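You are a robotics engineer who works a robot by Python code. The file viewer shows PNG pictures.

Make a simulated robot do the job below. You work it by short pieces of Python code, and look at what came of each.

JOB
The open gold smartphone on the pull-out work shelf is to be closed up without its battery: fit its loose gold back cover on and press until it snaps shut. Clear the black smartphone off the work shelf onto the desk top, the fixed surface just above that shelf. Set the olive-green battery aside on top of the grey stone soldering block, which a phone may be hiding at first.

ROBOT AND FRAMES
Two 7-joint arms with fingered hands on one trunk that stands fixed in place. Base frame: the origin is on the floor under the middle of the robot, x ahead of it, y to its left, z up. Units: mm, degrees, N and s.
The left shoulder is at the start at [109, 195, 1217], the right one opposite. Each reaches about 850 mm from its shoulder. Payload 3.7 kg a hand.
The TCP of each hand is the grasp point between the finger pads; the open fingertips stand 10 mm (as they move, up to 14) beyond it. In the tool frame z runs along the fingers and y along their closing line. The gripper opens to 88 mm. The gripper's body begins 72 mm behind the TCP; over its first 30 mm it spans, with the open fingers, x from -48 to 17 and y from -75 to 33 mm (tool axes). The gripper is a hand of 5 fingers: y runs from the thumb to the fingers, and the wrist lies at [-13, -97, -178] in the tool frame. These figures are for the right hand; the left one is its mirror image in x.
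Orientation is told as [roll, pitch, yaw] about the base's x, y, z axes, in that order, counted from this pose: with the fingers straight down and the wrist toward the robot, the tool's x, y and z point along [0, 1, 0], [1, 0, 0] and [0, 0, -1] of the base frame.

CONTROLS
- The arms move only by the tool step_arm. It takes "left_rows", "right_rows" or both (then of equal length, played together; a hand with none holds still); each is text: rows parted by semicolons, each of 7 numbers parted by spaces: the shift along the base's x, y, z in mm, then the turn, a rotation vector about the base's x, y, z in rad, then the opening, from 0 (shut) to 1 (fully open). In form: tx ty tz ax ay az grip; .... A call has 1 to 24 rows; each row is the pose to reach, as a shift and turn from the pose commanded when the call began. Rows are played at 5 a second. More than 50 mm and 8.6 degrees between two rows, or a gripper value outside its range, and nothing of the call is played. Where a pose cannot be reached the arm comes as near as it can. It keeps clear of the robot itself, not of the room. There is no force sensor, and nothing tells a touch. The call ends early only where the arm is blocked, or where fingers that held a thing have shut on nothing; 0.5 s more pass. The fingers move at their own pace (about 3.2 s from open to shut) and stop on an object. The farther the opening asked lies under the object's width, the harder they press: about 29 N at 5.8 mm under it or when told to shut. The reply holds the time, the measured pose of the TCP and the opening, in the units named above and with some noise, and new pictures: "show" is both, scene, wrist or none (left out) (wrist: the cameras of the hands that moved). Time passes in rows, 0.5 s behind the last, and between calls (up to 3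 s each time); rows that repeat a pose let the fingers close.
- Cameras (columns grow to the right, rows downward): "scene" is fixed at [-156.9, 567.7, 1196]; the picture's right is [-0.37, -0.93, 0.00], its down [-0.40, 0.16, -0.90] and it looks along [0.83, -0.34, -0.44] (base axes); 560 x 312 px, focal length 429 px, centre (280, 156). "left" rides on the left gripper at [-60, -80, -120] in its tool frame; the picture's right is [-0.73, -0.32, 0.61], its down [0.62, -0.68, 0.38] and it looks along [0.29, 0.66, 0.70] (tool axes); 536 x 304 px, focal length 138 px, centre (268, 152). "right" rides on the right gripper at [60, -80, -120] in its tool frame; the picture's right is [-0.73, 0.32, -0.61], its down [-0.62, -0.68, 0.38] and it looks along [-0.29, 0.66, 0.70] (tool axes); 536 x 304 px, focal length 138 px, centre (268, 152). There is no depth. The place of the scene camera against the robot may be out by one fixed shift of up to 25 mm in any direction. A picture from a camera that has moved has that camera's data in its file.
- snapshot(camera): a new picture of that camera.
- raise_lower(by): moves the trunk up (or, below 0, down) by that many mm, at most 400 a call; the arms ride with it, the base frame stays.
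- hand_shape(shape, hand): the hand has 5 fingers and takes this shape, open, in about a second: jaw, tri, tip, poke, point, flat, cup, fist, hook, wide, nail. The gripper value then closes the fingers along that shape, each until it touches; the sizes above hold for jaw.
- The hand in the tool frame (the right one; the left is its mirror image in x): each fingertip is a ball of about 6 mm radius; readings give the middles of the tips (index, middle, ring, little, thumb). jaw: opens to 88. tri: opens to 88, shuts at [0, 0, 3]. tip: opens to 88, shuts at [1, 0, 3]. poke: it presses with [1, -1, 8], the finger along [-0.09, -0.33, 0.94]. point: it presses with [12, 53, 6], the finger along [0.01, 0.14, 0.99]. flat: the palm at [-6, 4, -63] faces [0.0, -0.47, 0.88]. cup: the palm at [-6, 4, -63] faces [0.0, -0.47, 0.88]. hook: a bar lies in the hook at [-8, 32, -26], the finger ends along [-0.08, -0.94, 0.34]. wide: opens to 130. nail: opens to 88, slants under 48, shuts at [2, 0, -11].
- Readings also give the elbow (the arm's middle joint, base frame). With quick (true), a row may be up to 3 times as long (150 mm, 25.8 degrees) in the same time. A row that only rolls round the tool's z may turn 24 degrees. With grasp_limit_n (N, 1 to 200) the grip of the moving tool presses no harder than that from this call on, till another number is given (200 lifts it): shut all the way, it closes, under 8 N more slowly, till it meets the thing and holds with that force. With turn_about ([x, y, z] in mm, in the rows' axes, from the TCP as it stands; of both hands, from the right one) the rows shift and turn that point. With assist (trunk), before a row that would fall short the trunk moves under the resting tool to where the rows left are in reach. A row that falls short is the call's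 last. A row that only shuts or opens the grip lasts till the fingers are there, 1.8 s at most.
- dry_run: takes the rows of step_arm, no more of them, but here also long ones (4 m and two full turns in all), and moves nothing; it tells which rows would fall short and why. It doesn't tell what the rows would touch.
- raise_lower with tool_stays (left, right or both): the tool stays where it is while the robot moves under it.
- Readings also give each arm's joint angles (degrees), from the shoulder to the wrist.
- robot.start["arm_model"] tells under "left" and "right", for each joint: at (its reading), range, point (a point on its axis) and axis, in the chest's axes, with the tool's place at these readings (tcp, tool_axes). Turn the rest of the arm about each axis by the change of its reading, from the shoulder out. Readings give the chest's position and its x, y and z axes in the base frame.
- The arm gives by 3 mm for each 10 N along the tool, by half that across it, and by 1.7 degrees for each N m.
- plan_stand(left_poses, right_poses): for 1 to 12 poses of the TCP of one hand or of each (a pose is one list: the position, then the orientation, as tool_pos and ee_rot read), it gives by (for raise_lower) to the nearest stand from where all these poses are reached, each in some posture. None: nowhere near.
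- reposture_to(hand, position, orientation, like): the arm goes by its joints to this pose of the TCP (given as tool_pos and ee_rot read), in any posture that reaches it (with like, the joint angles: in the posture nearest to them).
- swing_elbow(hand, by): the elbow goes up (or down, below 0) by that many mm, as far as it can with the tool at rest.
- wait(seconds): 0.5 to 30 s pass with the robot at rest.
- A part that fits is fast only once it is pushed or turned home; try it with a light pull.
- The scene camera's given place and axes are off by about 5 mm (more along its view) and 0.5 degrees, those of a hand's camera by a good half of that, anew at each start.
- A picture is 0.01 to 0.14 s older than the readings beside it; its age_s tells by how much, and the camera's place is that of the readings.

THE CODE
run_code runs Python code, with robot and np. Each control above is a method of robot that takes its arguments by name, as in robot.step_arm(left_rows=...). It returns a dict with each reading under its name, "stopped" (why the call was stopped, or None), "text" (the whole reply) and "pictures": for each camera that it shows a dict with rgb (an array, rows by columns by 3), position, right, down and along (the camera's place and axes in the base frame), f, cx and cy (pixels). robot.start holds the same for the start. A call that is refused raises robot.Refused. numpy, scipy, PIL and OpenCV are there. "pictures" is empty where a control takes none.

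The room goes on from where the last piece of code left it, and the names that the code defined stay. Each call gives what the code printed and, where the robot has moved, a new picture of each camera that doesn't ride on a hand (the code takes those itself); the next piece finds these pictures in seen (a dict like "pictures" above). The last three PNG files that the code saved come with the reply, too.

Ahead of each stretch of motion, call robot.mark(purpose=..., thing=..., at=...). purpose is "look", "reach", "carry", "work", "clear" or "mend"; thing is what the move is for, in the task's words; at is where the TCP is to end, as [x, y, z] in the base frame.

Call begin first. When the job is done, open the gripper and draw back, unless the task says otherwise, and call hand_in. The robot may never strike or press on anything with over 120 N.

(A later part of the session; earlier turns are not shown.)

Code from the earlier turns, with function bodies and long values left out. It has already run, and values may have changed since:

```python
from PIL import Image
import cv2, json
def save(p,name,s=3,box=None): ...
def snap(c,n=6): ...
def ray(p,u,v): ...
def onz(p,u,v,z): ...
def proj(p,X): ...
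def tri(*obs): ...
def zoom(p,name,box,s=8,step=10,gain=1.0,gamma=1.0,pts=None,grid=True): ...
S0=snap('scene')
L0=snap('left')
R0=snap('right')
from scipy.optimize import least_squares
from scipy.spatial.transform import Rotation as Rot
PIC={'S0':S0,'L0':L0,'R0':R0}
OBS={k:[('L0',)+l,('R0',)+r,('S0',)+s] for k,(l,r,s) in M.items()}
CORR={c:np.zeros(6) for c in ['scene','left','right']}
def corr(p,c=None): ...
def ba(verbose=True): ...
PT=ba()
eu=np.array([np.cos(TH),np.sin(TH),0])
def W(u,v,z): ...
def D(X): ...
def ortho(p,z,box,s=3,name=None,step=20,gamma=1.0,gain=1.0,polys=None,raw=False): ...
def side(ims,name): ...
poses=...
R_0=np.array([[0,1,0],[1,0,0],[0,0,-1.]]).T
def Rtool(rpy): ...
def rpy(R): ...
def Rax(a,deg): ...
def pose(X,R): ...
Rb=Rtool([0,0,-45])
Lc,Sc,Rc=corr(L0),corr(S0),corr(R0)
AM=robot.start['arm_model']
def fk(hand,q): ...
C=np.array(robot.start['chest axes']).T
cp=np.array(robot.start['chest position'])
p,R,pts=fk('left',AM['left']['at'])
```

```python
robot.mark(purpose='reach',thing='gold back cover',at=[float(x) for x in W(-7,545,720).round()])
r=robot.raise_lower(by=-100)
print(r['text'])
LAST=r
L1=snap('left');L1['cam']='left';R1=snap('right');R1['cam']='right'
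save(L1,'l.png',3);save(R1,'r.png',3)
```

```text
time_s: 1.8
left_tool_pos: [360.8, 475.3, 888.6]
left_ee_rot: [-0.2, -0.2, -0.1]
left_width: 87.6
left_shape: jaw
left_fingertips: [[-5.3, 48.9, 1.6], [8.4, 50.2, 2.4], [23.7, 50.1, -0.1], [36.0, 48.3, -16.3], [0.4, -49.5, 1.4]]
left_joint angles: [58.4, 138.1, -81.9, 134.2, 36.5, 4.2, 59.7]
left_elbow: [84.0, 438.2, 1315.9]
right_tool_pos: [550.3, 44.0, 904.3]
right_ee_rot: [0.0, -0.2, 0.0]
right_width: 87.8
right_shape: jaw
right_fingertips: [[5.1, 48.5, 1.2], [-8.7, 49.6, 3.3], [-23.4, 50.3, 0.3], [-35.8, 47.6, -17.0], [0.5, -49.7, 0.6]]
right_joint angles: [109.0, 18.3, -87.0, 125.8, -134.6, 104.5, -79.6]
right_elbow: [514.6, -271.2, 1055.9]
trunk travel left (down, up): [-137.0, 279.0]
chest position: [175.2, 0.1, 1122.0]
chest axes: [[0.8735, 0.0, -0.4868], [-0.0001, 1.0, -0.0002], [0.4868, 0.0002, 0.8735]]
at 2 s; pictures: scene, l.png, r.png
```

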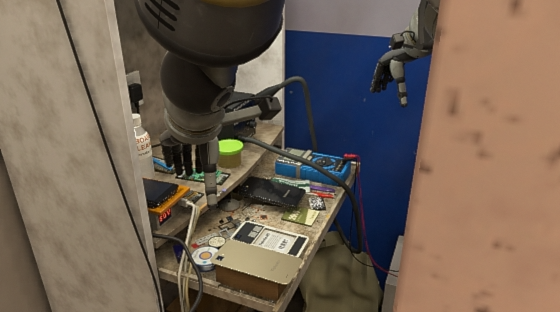

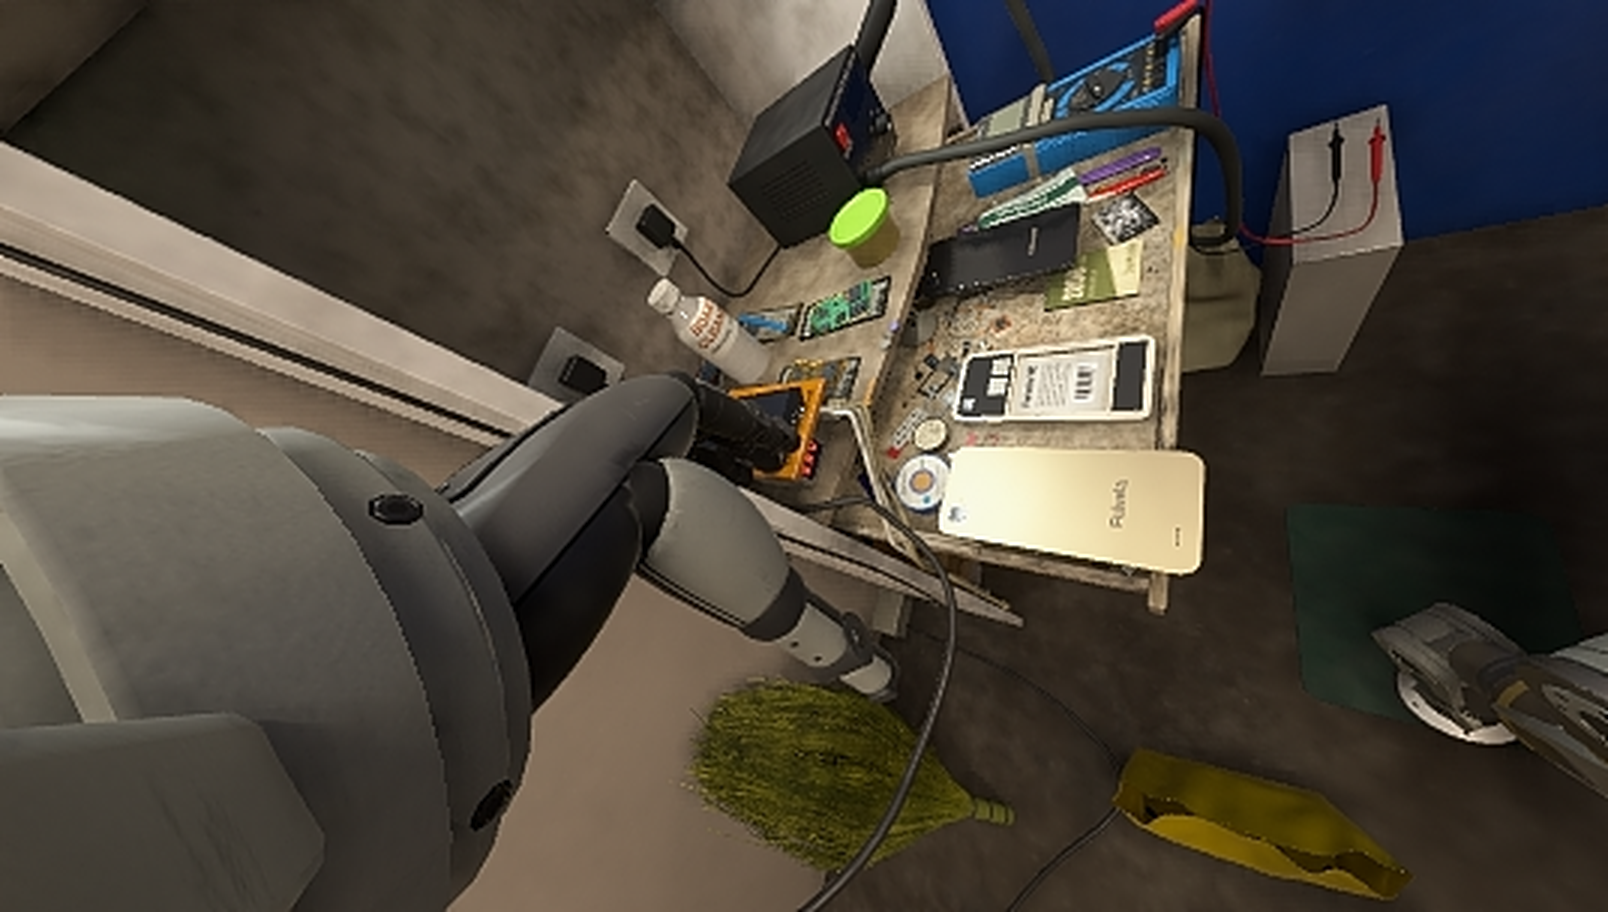

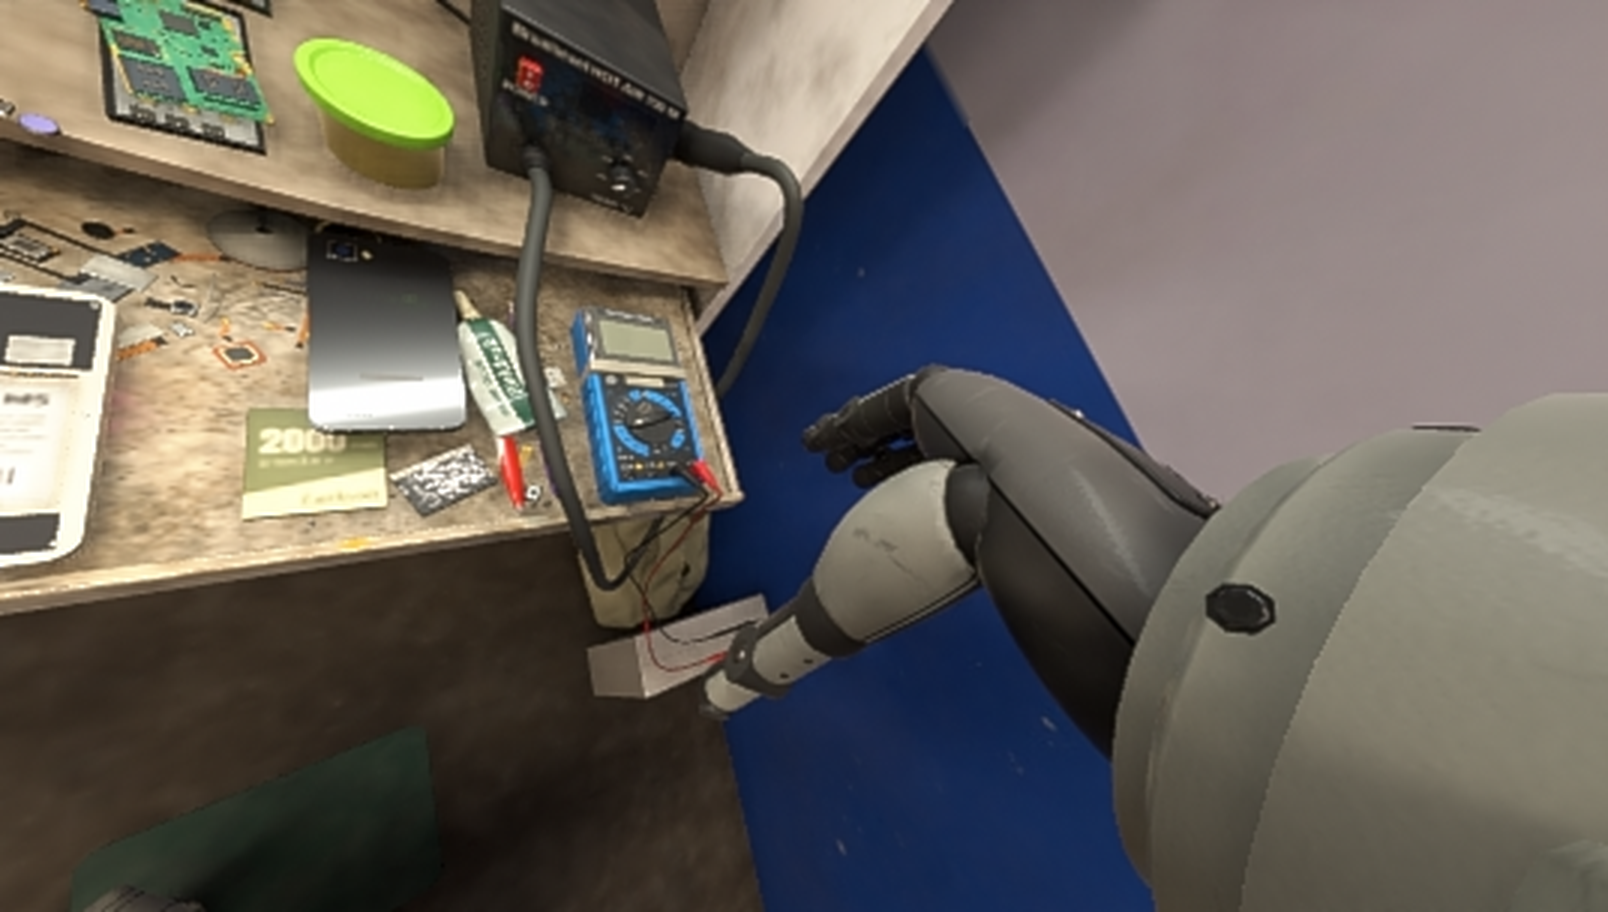

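```python
from scipy.interpolate import CubicSpline, PchipInterpolator
def state(n=4):
    rs=[robot.snapshot(camera='left') for i in range(n)]
    return rs
r=robot.snapshot(camera='left'); print([k for k in r])
CMD={'p':np.array(LAST['left_tool_pos'],float),'R':Rtool(LAST['left_ee_rot']),'g':1.0}
def plan(wps,step=30,ang=6.5,nmin=2,ease=True):
    # wps: list of (pos,R,grip); smooth path from the commanded pose
    P=[CMD['p']];V=[np.zeros(3)];G=[CMD['g']]
    for p,R,g in wps:
        P.append(np.array(p,float));V.append(V[-1] if R is None else Rot.from_matrix(R@CMD['R'].T).as_rotvec());G.append(G[-1] if g is None else g)
    P=np.array(P);V=np.array(V);G=np.array(G)
    seg=np.maximum(np.maximum(np.linalg.norm(np.diff(P,axis=0),axis=1)/step,np.degrees(np.linalg.norm(np.diff(V,axis=0),axis=1))/ang),1e-3)
    s=np.r_[0,np.cumsum(seg)]
    F=PchipInterpolator(s,np.c_[D(P),V,G])
    n=max(nmin,int(np.ceil(s[-1]*(1.25 if ease else 1))))
    t=np.arange(1,n+1)/n
    if ease: t=0.5*t+0.5*(3*t**2-2*t**3)
    Y=F(t*s[-1]); rows=np.c_[np.array([W(*y[:3]) for y in Y])-CMD['p'],Y[:,3:6],np.clip(Y[:,6],0,1)]
    return rows
def txt(rows): return '; '.join(' '.join('%.4f'%x for x in r) for r in rows)
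def play(rows,**kw):
    global LAST
    r=robot.step_arm(left_rows=txt(rows),**kw); LAST=r
    e=rows[-1]; CMD['p']=CMD['p']+e[:3];CMD['R']=Rot.from_rotvec(e[3:6]).as_matrix()@CMD['R'];CMD['g']=float(e[6])
    rep(r); return r
def rep(r):
    print('t',r['time_s'],'stop',r['stopped'],'uvz',D(r['left_tool_pos']).round(1),'cmd',D(CMD['p']).round(1),'rot',r['left_ee_rot'],'cmd',rpy(CMD['R']).round(1),'w',r['left_width'])
    print('  q',r['left_joint angles'],'elbow',D(r['left_elbow']).round(),'tips',r['left_fingertips'])
    if r['stopped']: print(r['text'])
rows=plan([(W(-7,543,765),Rb,1)])
print(len(rows),robot.dry_run(left_rows=txt(rows))['text'])
def longrows(wps): return np.array([np.r_[p-CMD['p'],Rot.from_matrix(R@CMD['R'].T).as_rotvec(),1] for p,R in wps])
for t in [0,6,10,15]:
    Rt=Rax(eu,t)@Rb
    print(t,robot.dry_run(left_rows=txt(longrows([(W(-7,543,765),Rb),(W(-7,543,720),Rb),(W(106,570,740),Rb),(W(106,570,680),Rb),(W(244,620,740),Rt),(W(244,620,696),Rt),(W(244,580,715),Rt),(W(244,580,815),Rt),(W(240,835,815),Rt),(W(240,835,750),Rt)])))['text'])
```

```text
['stopped', 'text', 'taken', 'pictures']
9 every row is in reach
left fingertips at the last pose, as now bent (base frame): [[411.0, 351.0, 761.0], [422.0, 360.0, 760.0], [432.0, 370.0, 763.0], [439.0, 381.0, 779.0], [345.0, 424.0, 763.0]]
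0 every row is in reach
left fingertips at the last pose, as now bent (base frame): [[792.0, 383.0, 746.0], [803.0, 392.0, 745.0], [813.0, 402.0, 748.0], [820.0, 412.0, 764.0], [726.0, 456.0, 748.0]]
6 every row is in reach
left fingertips at the last pose, as now bent (base frame): [[792.0, 383.0, 746.0], [803.0, 392.0, 746.0], [813.0, 402.0, 751.0], [819.0, 411.0, 768.0], [726.0, 456.0, 748.0]]
10 every row is in reach
left fingertips at the last pose, as now bent (base frame): [[793.0, 383.0, 745.0], [803.0, 392.0, 747.0], [812.0, 402.0, 752.0], [818.0, 410.0, 770.0], [726.0, 456.0, 748.0]]
15 every row is in reach
left fingertips at the last pose, as now bent (base frame): [[793.0, 383.0, 745.0], [803.0, 392.0, 748.0], [812.0, 401.0, 754.0], [817.0, 409.0, 773.0], [726.0, 456.0, 748.0]]
at 2 s; pictures: scene
```

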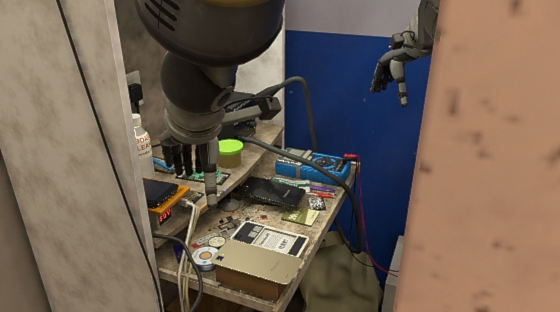

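```python
robot.mark(purpose='reach',thing='gold back cover',at=[float(x) for x in W(-7,545,722).round()])
r=play(plan([(W(-7,545,762),Rb,1)]))
def sn(c,n=6):
    p=snap(c,n);p['cam']=c;return p
L2=sn('left');S2=sn('scene')
save(L2,'l.png',3);zoom(S2,'s.png',(160,150,350,312),8)
```

```text
t 4.1 stop None uvz [ -7.4 545.6 760.1] cmd [ -7. 545. 762.] rot [0.1, 0.0, -44.8] cmd [  0.   0. -45.] w 87.6
  q [41.0, 111.8, -72.5, 125.2, 14.3, 10.8, 43.3] elbow [-236.  494. 1208.] tips [[-5.3, 48.9, 1.6], [8.4, 50.2, 2.4], [23.7, 50.1, -0.1], [36.0, 48.3, -16.3], [0.4, -49.5, 1.4]]
at 4 s; pictures: scene, l.png, s.png
```

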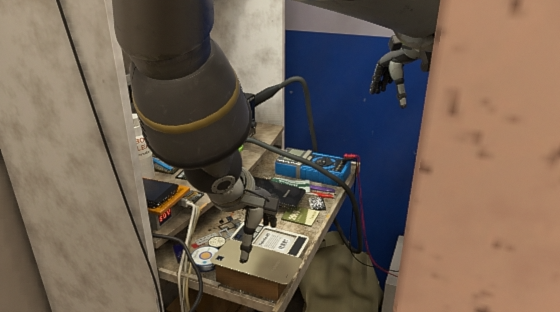

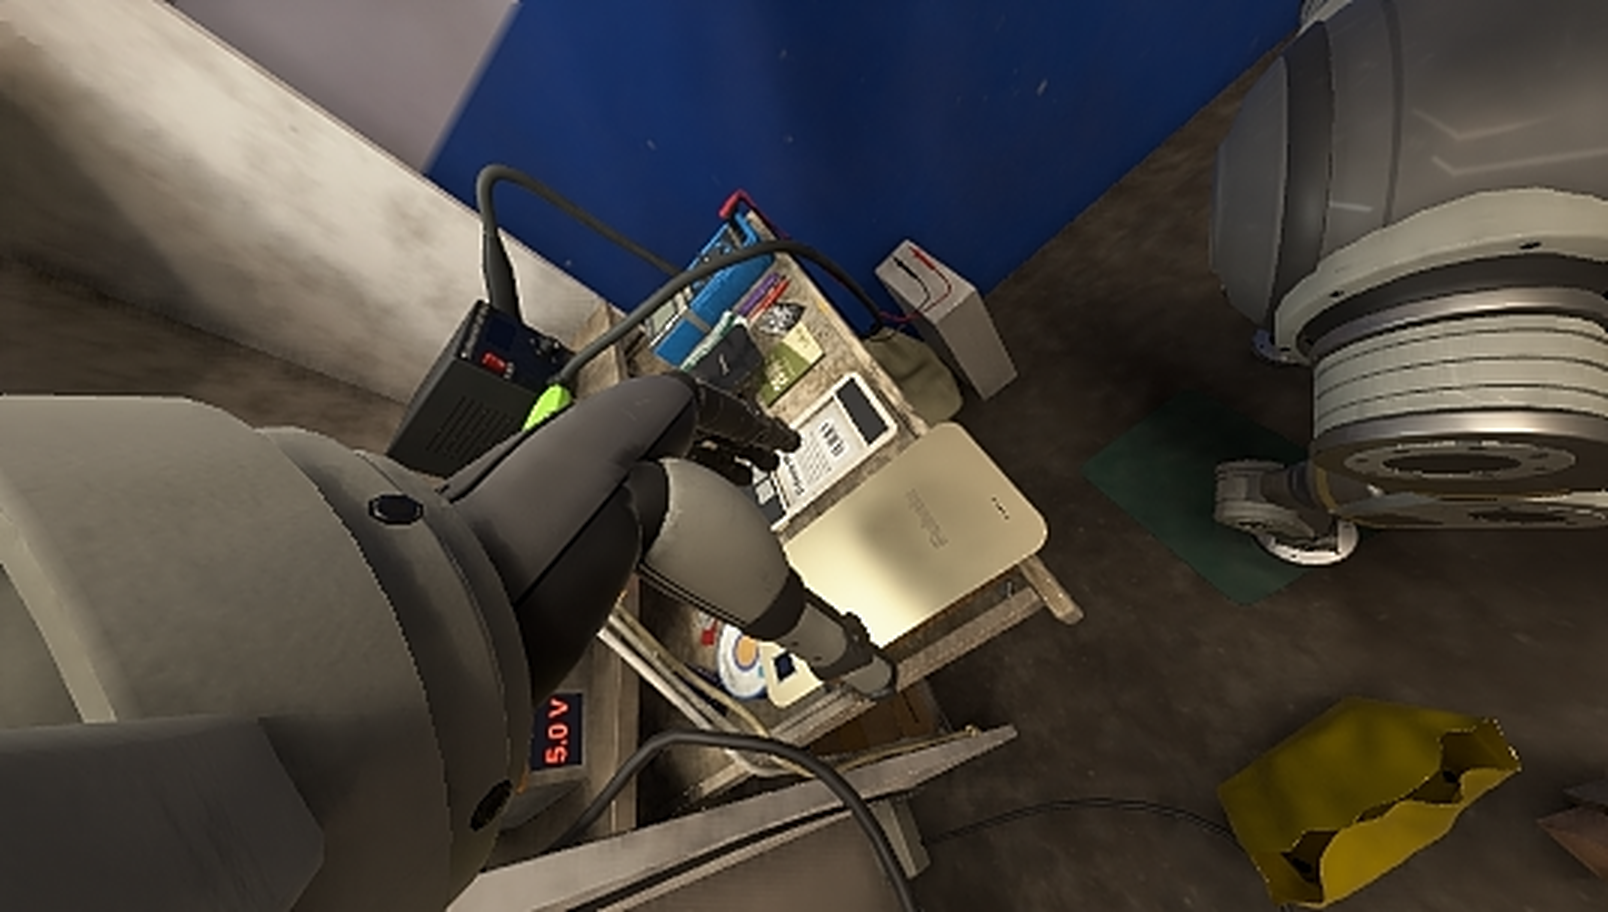

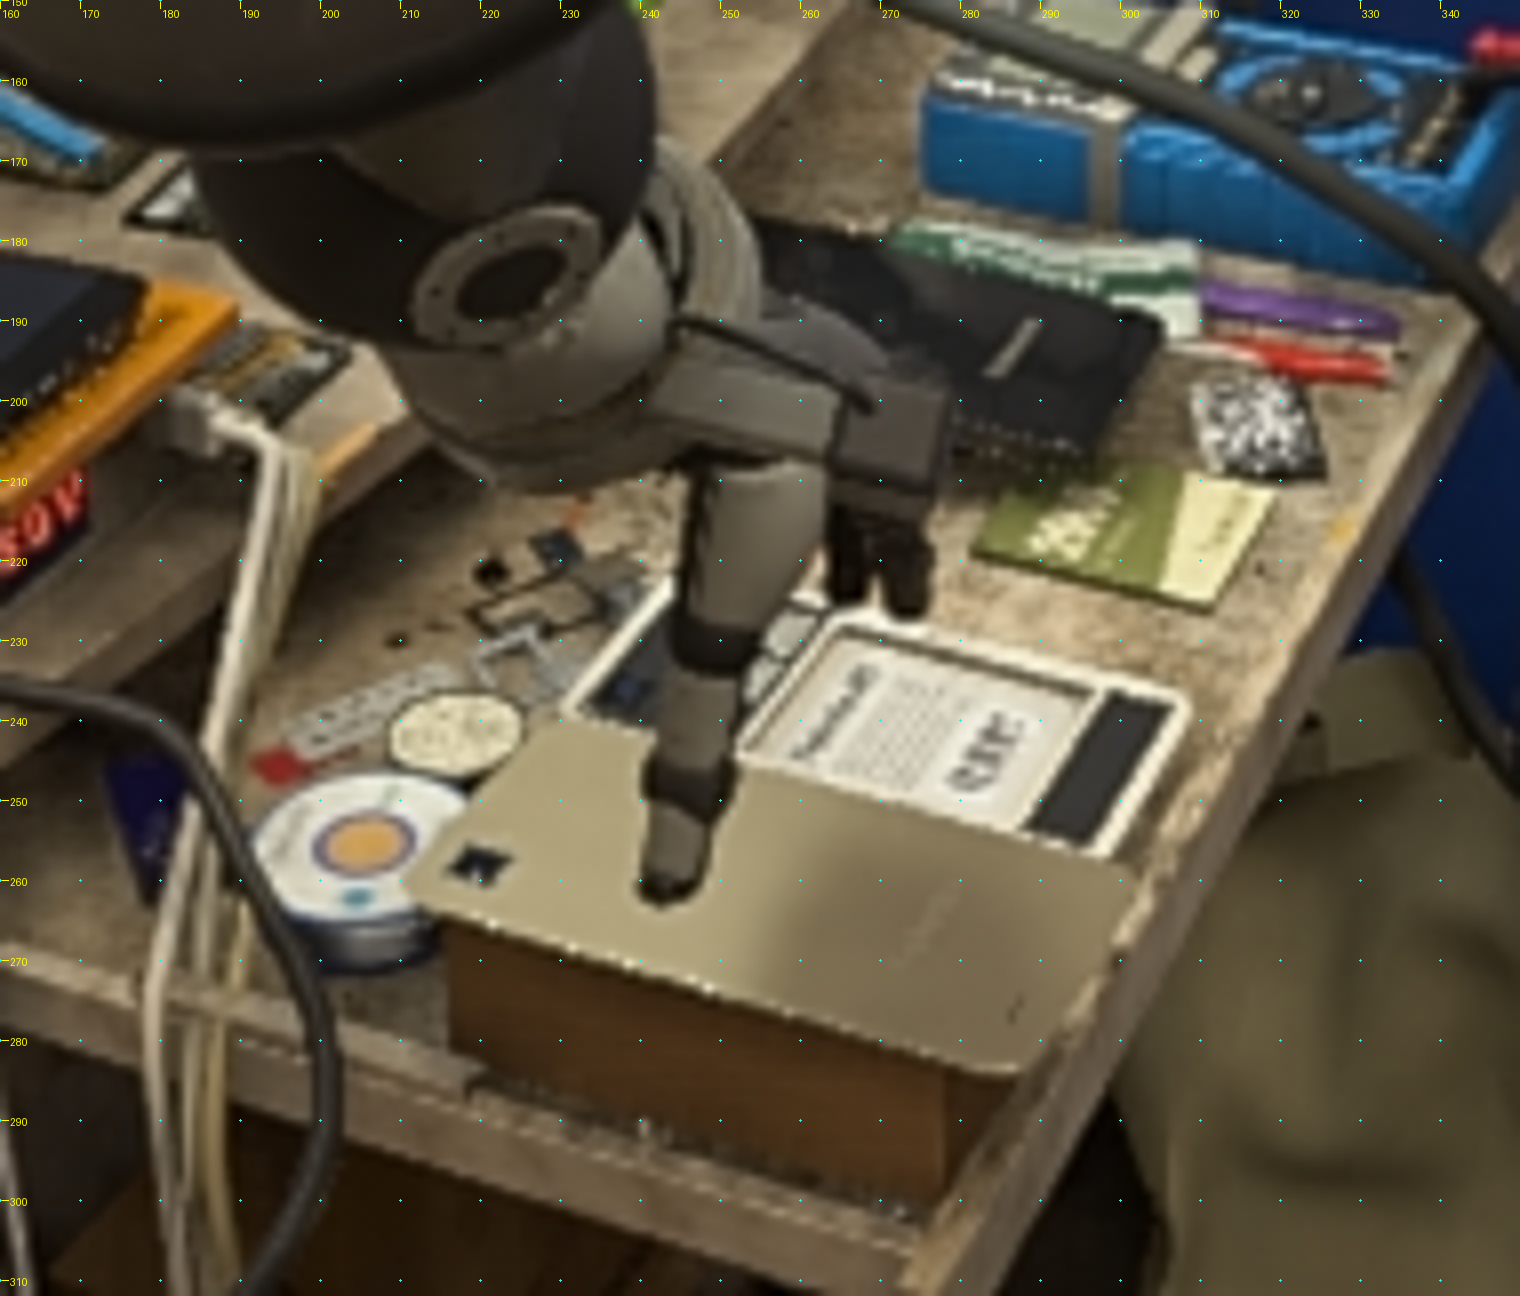

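```python
PIC.update(L1=L1,R1=R1,L2=L2)
def tipsW(r,h='left'):
    return np.array(r[h+'_tool_pos'])+np.array(r[h+'_fingertips'])@Rtool(r[h+'_ee_rot']).T
T2=tipsW(r); ST2=r
print(proj(corr(L2),T2).round(1),proj(L2,T2).round(1),proj(corr(S2),T2).round(1))
print(proj(corr(S0),tipsW(robot.start)).round(1),proj(corr(S0),tipsW(robot.start,'right')).round(1))
print(Rtool(r['left_ee_rot']).T@(L2['position']-r['left_tool_pos']))
zoom(corr(L2),'l.png',(230,95,370,245),9,pts=list(PT.values())+list(T2))
zoom(corr(L1),'l1.png',(270,55,410,205),9,pts=list(PT.values()))
zoom(corr(R1),'r.png',(0,0,200,200),7,pts=list(PT.values()))
```

```text
[[263.5 146.4]
 [256.5 152.2]
 [247.7 158.4]
 [233.2 160.7]
 [292.  222.5]] [[262.9 146.1]
 [255.8 152. ]
 [246.9 158.3]
 [232.2 160.6]
 [291.7 223.7]] [[273.1 225.8]
 [266.  224. ]
 [257.8 220.8]
 [250.5 211.8]
 [243.2 260. ]]
[[191.  107.1]
 [180.8 108.7]
 [169.1 108.4]
 [158.4  98.3]
 [203.  133.2]] [[376.5  45.4]
 [381.8  45.8]
 [387.7  43.7]
 [394.4  34.9]
 [408.4  54.5]]
[ -58.842204    -79.04901306 -119.50288098]
at 4 s; pictures: l.png, l1.png, r.png
```

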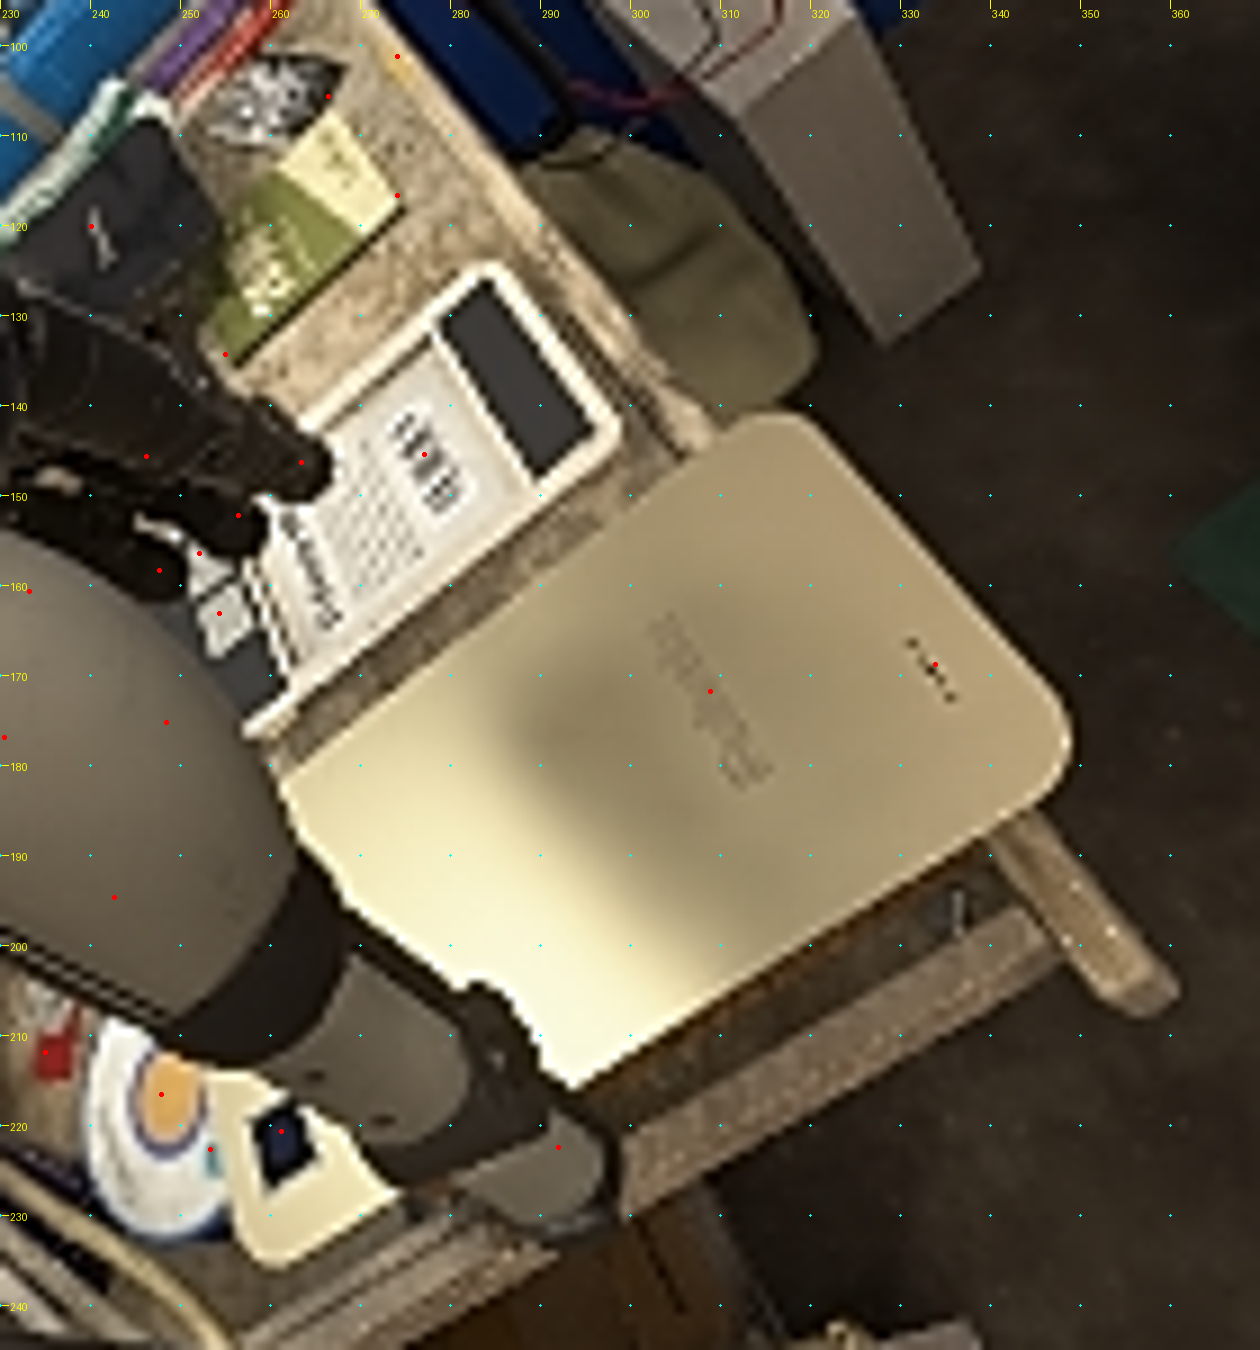

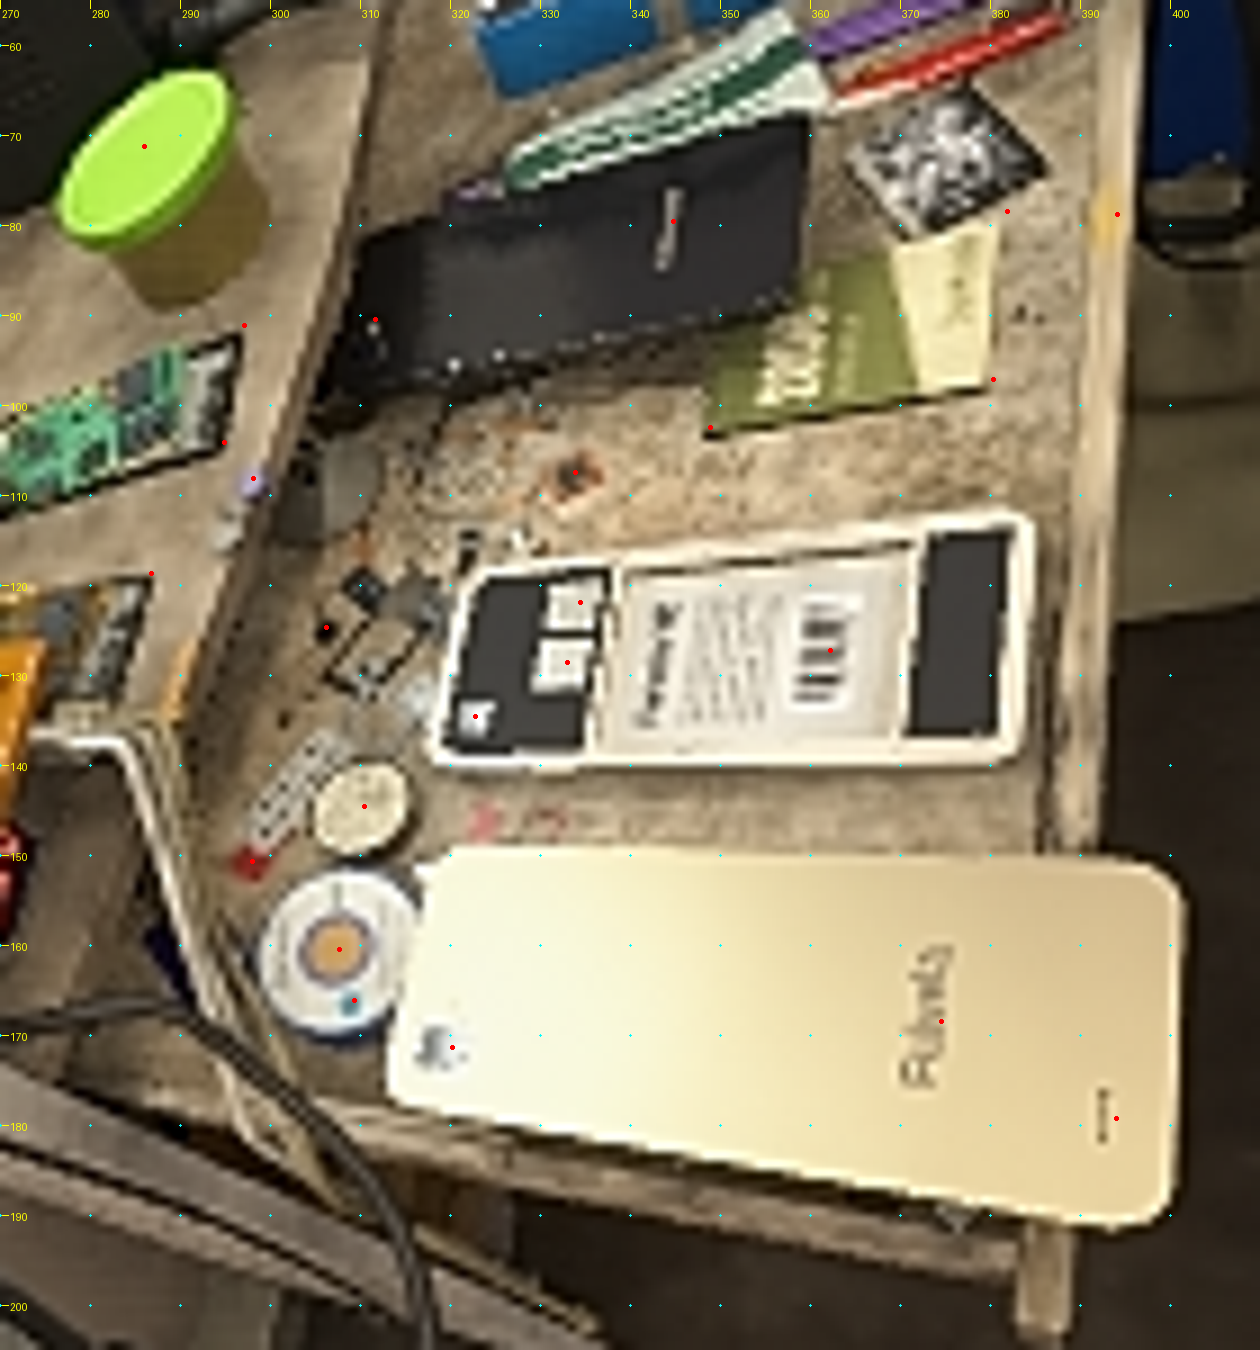

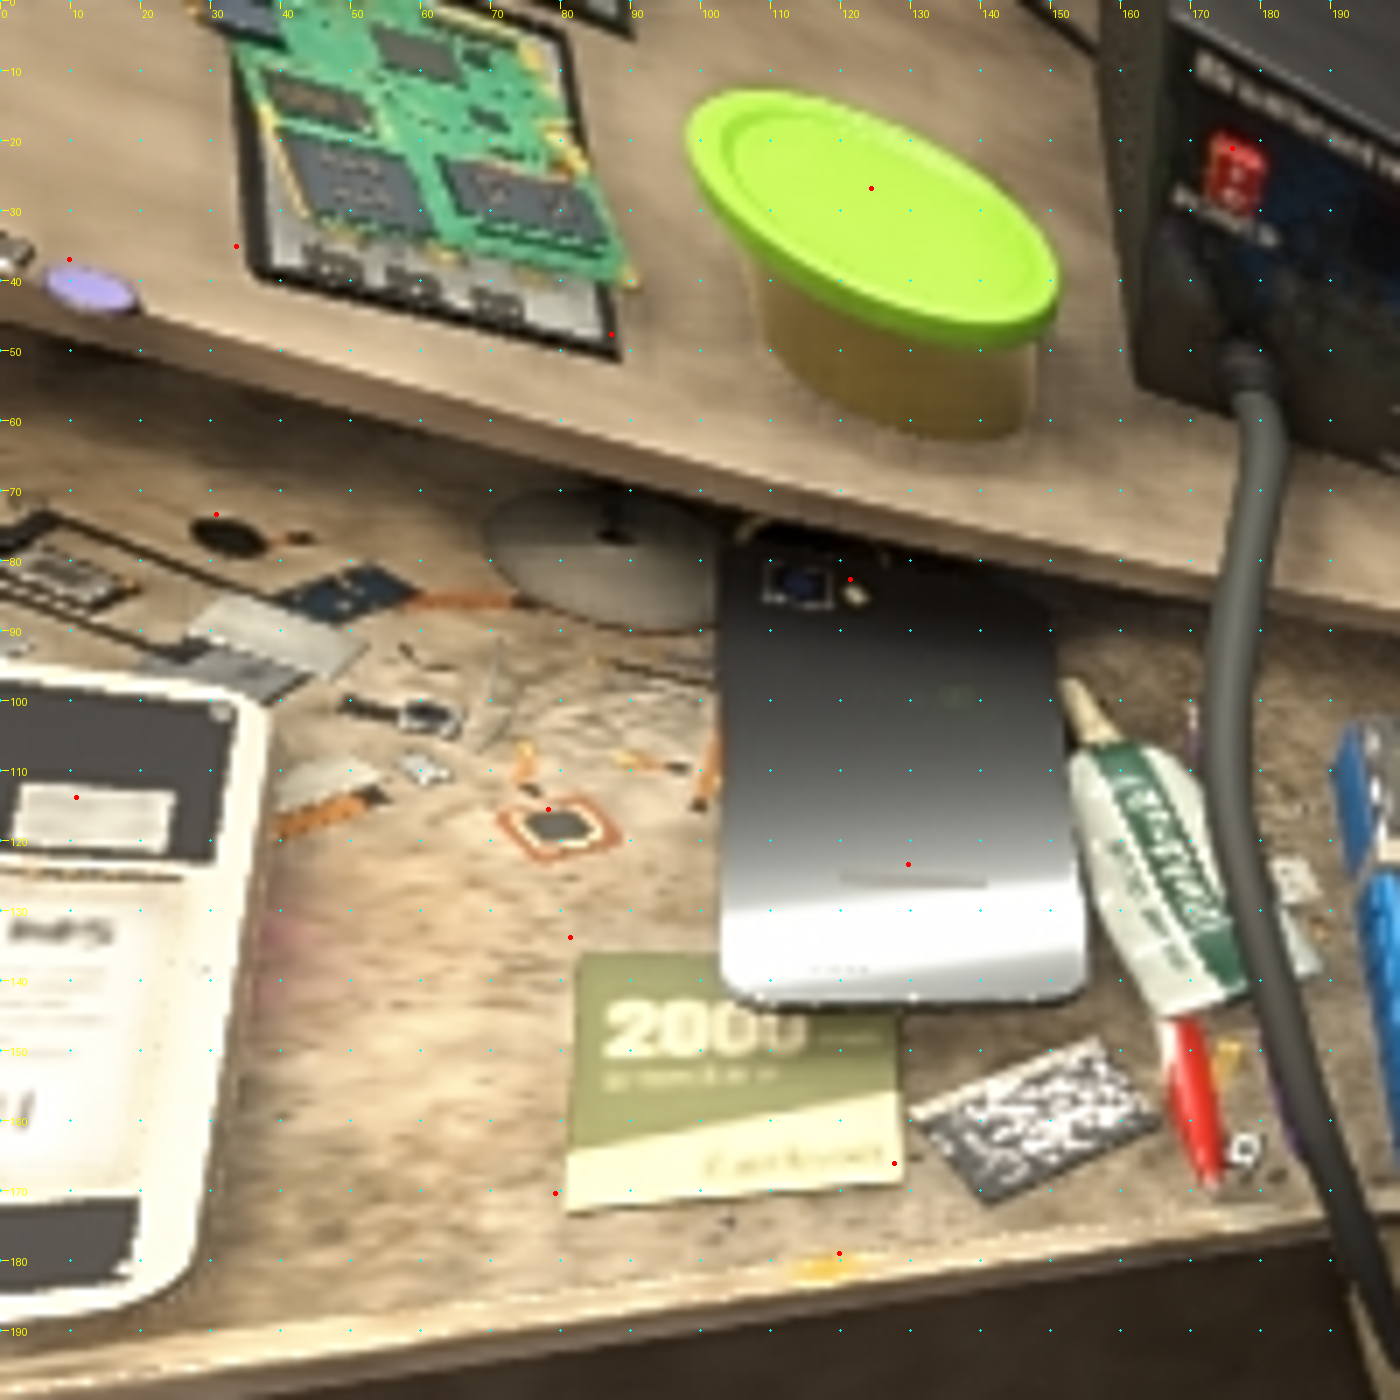

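```python
print(L2['position'],R1['position'],L2['along'],R1['along'])
for i in range(4):
    for c in ['left','right']:
        q=robot.snapshot(camera=c);p=q['pictures'][c];print(c,q['taken'],p['position'],p['along'],p['age_s'])
print(q['text'])
L3=sn('left');R3=sn('right');S3=sn('scene')
def shift(a,b,box):
    g=lambda p:np.float32(p['rgb'].mean(2))[box[1]:box[3],box[0]:box[2]]
    Wm=np.eye(2,3,dtype=np.float32)
    return cv2.findTransformECC(g(a),g(b),Wm,cv2.MOTION_TRANSLATION,(3,100,1e-6))[1][:,2].round(2)
print(shift(R1,R3,(70,100,190,190)),shift(L2,L3,(290,130,360,210)),shift(S2,S3,(235,230,255,266)))
```

```text
[282.9 404.8 879.5] [ 469.5  102.2 1023.1] [ 0.6704 -0.254  -0.6971] [ 0.6587 -0.29   -0.6942]
left  [282.9 404.8 879.5] [ 0.6704 -0.254  -0.6971] 0.034
right  [ 472.7  103.4 1022. ] [ 0.656 -0.292 -0.696] 0.04
left  [282.9 404.8 879.5] [ 0.6704 -0.254  -0.6971] 0.034
right  [ 472.7  103.4 1022. ] [ 0.656 -0.292 -0.696] 0.04
left  [282.9 404.8 879.5] [ 0.6704 -0.254  -0.6971] 0.034
right  [ 472.7  103.4 1022. ] [ 0.656 -0.292 -0.696] 0.04
left  [282.9 404.8 879.5] [ 0.6704 -0.254  -0.6971] 0.034
right  [ 472.7  103.4 1022. ] [ 0.656 -0.292 -0.696] 0.04
taken
[-0.31 -0.48] [0. 0.] [0. 0.]
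at 4 s; pictures: none, as the robot has not moved
```

```python
def sn(c):
    p=snap(c,1);p['cam']=c;return p
del PIC['R1']; PIC['R3']=R3
add={'L2':{'cspk':(333.4,169.4),'clogo':(308.7,173),'ccam':(261.3,222.0),'barc':(277,146.3),'sim2':(254.6,163.9),'bat_cn':(274.3,117.3),'bat_on':(255.2,135.6),'bat_cf':(266.6,107.3),'blogo':(241,121.2),'yellow':(274,102.6),'reel':(248.6,217),'reeldot':(253.6,223.8),'redp':(235.6,212.4)},
'L1':{'cspk':(392.5,179),'clogo':(372.8,168),'barc':(361.3,127.5),'sim1':(333.7,122.3),'sim2':(332.4,128.7),'pcam':(322.7,134.5),'bat_cn':(379.2,97.7),'bat_on':(348.2,103),'bat_cf':(381,79.5),'blogo':(344.3,80.4),'bflash':(311.5,91.4),'yellow':(393,79.3),'reel':(307.1,160.6),'reeldot':(308.8,166.5),'redp':(297.7,150.9),'tin':(310.1,144.8),'blk':(306.2,125.1),'chip':(333.7,107.8),'purple':(297.8,108.6),'fr_a':(297,92),'fr_b':(294.6,105),'fr_d':(286.5,118.9),'lid':(286.3,71.8)},
'R3':{k:(u-.31,v-.48) for k,(u,v) in {'purple':(12.9,41.2),'fr_b':(36.3,39.4),'fr_a':(88.5,51.3),'blk':(32.8,76.6),'chip':(79.8,118.1),'sim1':(13.3,116.8),'bat_on':(82.8,136.2),'bat_cn':(80.8,173.1),'bat_cf':(128.8,168.6),'yellow':(118.6,181),'blogo':(130.5,125.7),'bflash':(122.1,84.8),'red':(176.6,24.8)}.items()}}
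for n,dd in add.items():
    for k,uv in dd.items(): OBS[k].append((n,)+uv)
OBS['ccam']=[o for o in OBS['ccam'] if o[0]!='L0']
del OBS['yellow'],OBS['lid']
KNOWN=[('S0',T2[4],243.3,259.7,0.7),('S0',T2[0],273.4,224.8,0.7),('S0',T2[1],265.8,223,0.7),
 ('L2',T2[0],263,146.5,0.8),('L2',T2[1],256,152.6,0.8),('L2',T2[4],291.3,224.5,1.2)]
T0=tipsW(robot.start);T0r=tipsW(robot.start,'right')
KNOWN+=[('S0',T0[2],171,106.8,1.2),('S0',T0[3],160.3,97,1.2),('S0',T0r[0],376.5,44.5,1),('S0',T0r[1],382,45,1)]
from scipy.sparse import lil_matrix
def corr(p,c=None,e=None):
    c=CORR[p['cam']] if c is None else c
    c=c+(p.get('e',0) if e is None else e)
    if 'A' not in p:
        A=np.stack([p['right'],p['down'],p['along']],1); U,_,Vt=np.linalg.svd(A); p['A']=U@Vt
    A=p['A']
    q=dict(p); q['position']=p['position']+A@c[:3]
    B=A@cv2.Rodrigues(np.radians(c[3:]))[0]
    q['right'],q['down'],q['along']=B.T
    return q
L1['sig']=3
def ba(verbose=True):
    names=[k for k in OBS if len(OBS[k])>1]
    X0=[tri(*[(corr(PIC[n]),u,v) for n,u,v in OBS[k]])[0] for k in names]
    cams=['scene','left','right']; hp=[n for n in PIC if PIC[n]['cam']!='scene']; o=18+6*len(hp)
    x0=np.concatenate([CORR[c] for c in cams]+[np.zeros(6*len(hp))]+X0)
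    idx={n:([i for i,k in enumerate(names) for ob in OBS[k] if ob[0]==n],np.array([ob[1:] for k in names for ob in OBS[k] if ob[0]==n]).reshape(-1,2)) for n in PIC}
    def f(x):
        C={c:x[6*i:6*i+6] for i,c in enumerate(cams)}; E={n:x[18+6*i:24+6*i] for i,n in enumerate(hp)}
        Q={n:corr(p,C[p['cam']],E.get(n,0)) for n,p in PIC.items()}
        r=[C['scene']/np.array([12,12,14,.5,.5,.5]),C['left']/np.array([2,2,3,.25,.25,.25]),C['right']/np.array([2,2,3,.25,.25,.25])]
        r+=[E[n]/np.array([.6,.6,.6,.1,.1,.1])/PIC[n].get('sig',1) for n in hp]
        X=x[o:].reshape(-1,3)
        for n,(ii,uv) in idx.items():
            if len(ii): r.append(((proj(Q[n],X[ii])-uv)/0.35).ravel())
        for n,Xk,u,v,s in KNOWN: r.append((proj(Q[n],Xk)-[u,v])/s)
        return np.concatenate(r)
    s=least_squares(f,x0,loss='soft_l1',f_scale=2)
    for i,c in enumerate(cams): CORR[c]=s.x[6*i:6*i+6]
    for i,n in enumerate(hp): PIC[n]['e']=s.x[18+6*i:24+6*i]
    cov=np.linalg.inv(s.jac.T@s.jac); sd=np.sqrt(np.diag(cov))
    PT={k:s.x[o+3*i:o+3+3*i] for i,k in enumerate(names)}
    print({c:CORR[c].round(2) for c in cams},np.sqrt(np.mean(s.fun**2)))
    print({n:PIC[n]['e'].round(2) for n in hp})
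    if verbose:
      for i,k in enumerate(names): print(k,D(PT[k]).round(1),sd[o+3*i:o+3+3*i].round(1),[round(float(np.linalg.norm(proj(corr(PIC[n]),PT[k])-[u,v])),1) for n,u,v in OBS[k]])
      print([(proj(corr(PIC[n]),X)-[u,v]).round(1) for n,X,u,v,s in KNOWN])
    return PT
PT=ba()
zc=np.mean([PT[k][2] for k in ['cspk','clogo','ccam']]);print(zc)
side([ortho(p,zc,(-60,465,45,635),5,step=10) for p in (L1,L2,S0)],'a.png')
zp=np.mean([PT[k][2] for k in ['sim1','sim2']]);print(zp)
side([ortho(p,zp,(62,495,152,660),4.4,step=10) for p in (L1,L2,R0,S0)],'b.png')
```

```text
{'scene': array([-0.81, 13.88, 13.22,  0.13, -0.12,  0.11]), 'left': array([ 0.04, -0.42, -1.17,  0.08, -0.05, -0.07]), 'right': array([ 1.61,  0.02,  2.86, -0.16,  0.17,  0.06])} 0.532102856179087
{'L0': array([-0.09, -0.05,  0.16, -0.04, -0.  , -0.03]), 'R0': array([-0.21,  0.22,  1.  , -0.15,  0.09, -0.02]), 'L1': array([ 0.85,  0.67, -1.84,  0.05, -0.01, -0.06]), 'L2': array([ 0.  , -0.06, -0.02,  0.05, -0.  ,  0.03]), 'R3': array([ 0.36, -0.22, -0.8 ,  0.11, -0.06,  0.03])}
bat_cn [188.  521.5 667.8] [1.5 1.1 1.6] [0.4, 0.2, 0.4, 0.3, 0.2, 0.1]
bat_on [187.8 587.9 668.2] [1.7 1.  1.7] [0.5, 0.1, 0.3, 0.2, 0.1, 0.1]
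bat_cf [243.1 521.9 669. ] [1.7 1.2 1.6] [0.2, 0.4, 0.3, 0.5, 0.1, 0.2]
chip [182.5 625.9 664.9] [1.8 1.  1.8] [0.1, 0.1, 0.1, 0.3, 0.2]
purple [140.3 693.8 738.7] [1.8 0.9 1.6] [0.1, 0.3, 0.1, 0.1, 0.2]
bflash [238.7 693.9 694.8] [2.1 1.1 1.8] [0.4, 0.4, 0.4, 0.3, 0.4]
blogo [248.7 600.7 692. ] [1.9 1.1 1.6] [0.1, 0.3, 0.2, 0.4, 0.1, 0.2]
pcam [ 88.6 636.6 676.5] [1.6 0.8 1.8] [0.4, 0.1, 0.2, 0.4]
sim1 [126.3 613.7 674.9] [1.6 0.9 1.7] [0.3, 0.1, 0.1, 0.1, 0.2]
sim2 [106.2 614.  674.5] [1.6 0.8 1.7] [0.1, 0.1, 0.1, 0.1, 0.1]
barc [108.1 550.3 668.5] [1.5 0.9 1.7] [0.5, 0.0, 0.2, 0.2, 0.0]
st_fl [306.9 759.6 848.2] [2.6 1.2 1.6] [0.4, 0.1, 0.2]
st_fr [420.7 757.9 850.7] [3.4 1.4 1.9] [0.4, 0.4, 0.6]
red [323.8 757.8 821.3] [2.6 1.2 1.6] [0.7, 0.1, 0.1, 0.4]
fr_a [203.5 713.1 739.5] [2.  1.  1.6] [0.2, 0.2, 0.6, 0.1, 0.2]
fr_b [156.2 708.3 739. ] [1.9 0.9 1.6] [0.3, 0.5, 0.5, 0.3, 0.2]
fr_c [144.3 814.5 740.5] [2.3 1.1 1.8] [0.4, 0.5, 0.3]
fr_d [109.  721.1 740.4] [3.  0.9 2.4] [0.1, 0.0, 0.2]
ccam [-24.8 608.5 716.3] [1.7 0.6 1.8] [0.1, 0.0]
cspk [-19.7 490.3 714.4] [1.1 0.7 1.7] [0.0, 0.3, 0.3, 0.1]
clogo [ -5.1 516.6 714.6] [1.2 0.7 1.7] [0.2, 0.1, 0.2, 0.4]
reel [ 10.  661.5 679. ] [1.8 0.7 1.9] [0.0, 0.1, 0.2, 0.2]
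reeldot [ -5.6 653.6 678.6] [1.7 0.7 1.9] [0.3, 0.1, 0.1, 0.1]
tin [ 59.1 666.8 673.9] [2.3 0.9 2.3] [0.1, 0.1, 0.0]
redp [ 43.5 707.8 663.1] [2.2 0.8 2.2] [0.0, 0.0, 0.1, 0.1]
blk [131.9 700.  665.9] [1.9 0.9 1.9] [0.1, 0.1, 0.2, 0.2, 0.0]
[array([ 0.3, -1. ]), array([-0.1, -0.1]), array([ 0.5, -0.1]), array([0. , 0.3]), array([-0. ,  0.1]), array([ 0.2, -0.5]), array([-0.9,  0.8]), array([-0.9,  0.5]), array([0.4, 0.3]), array([0.2, 0.2])]
715.0818215562978
674.676794259045
at 4 s; pictures: a.png, b.png
```

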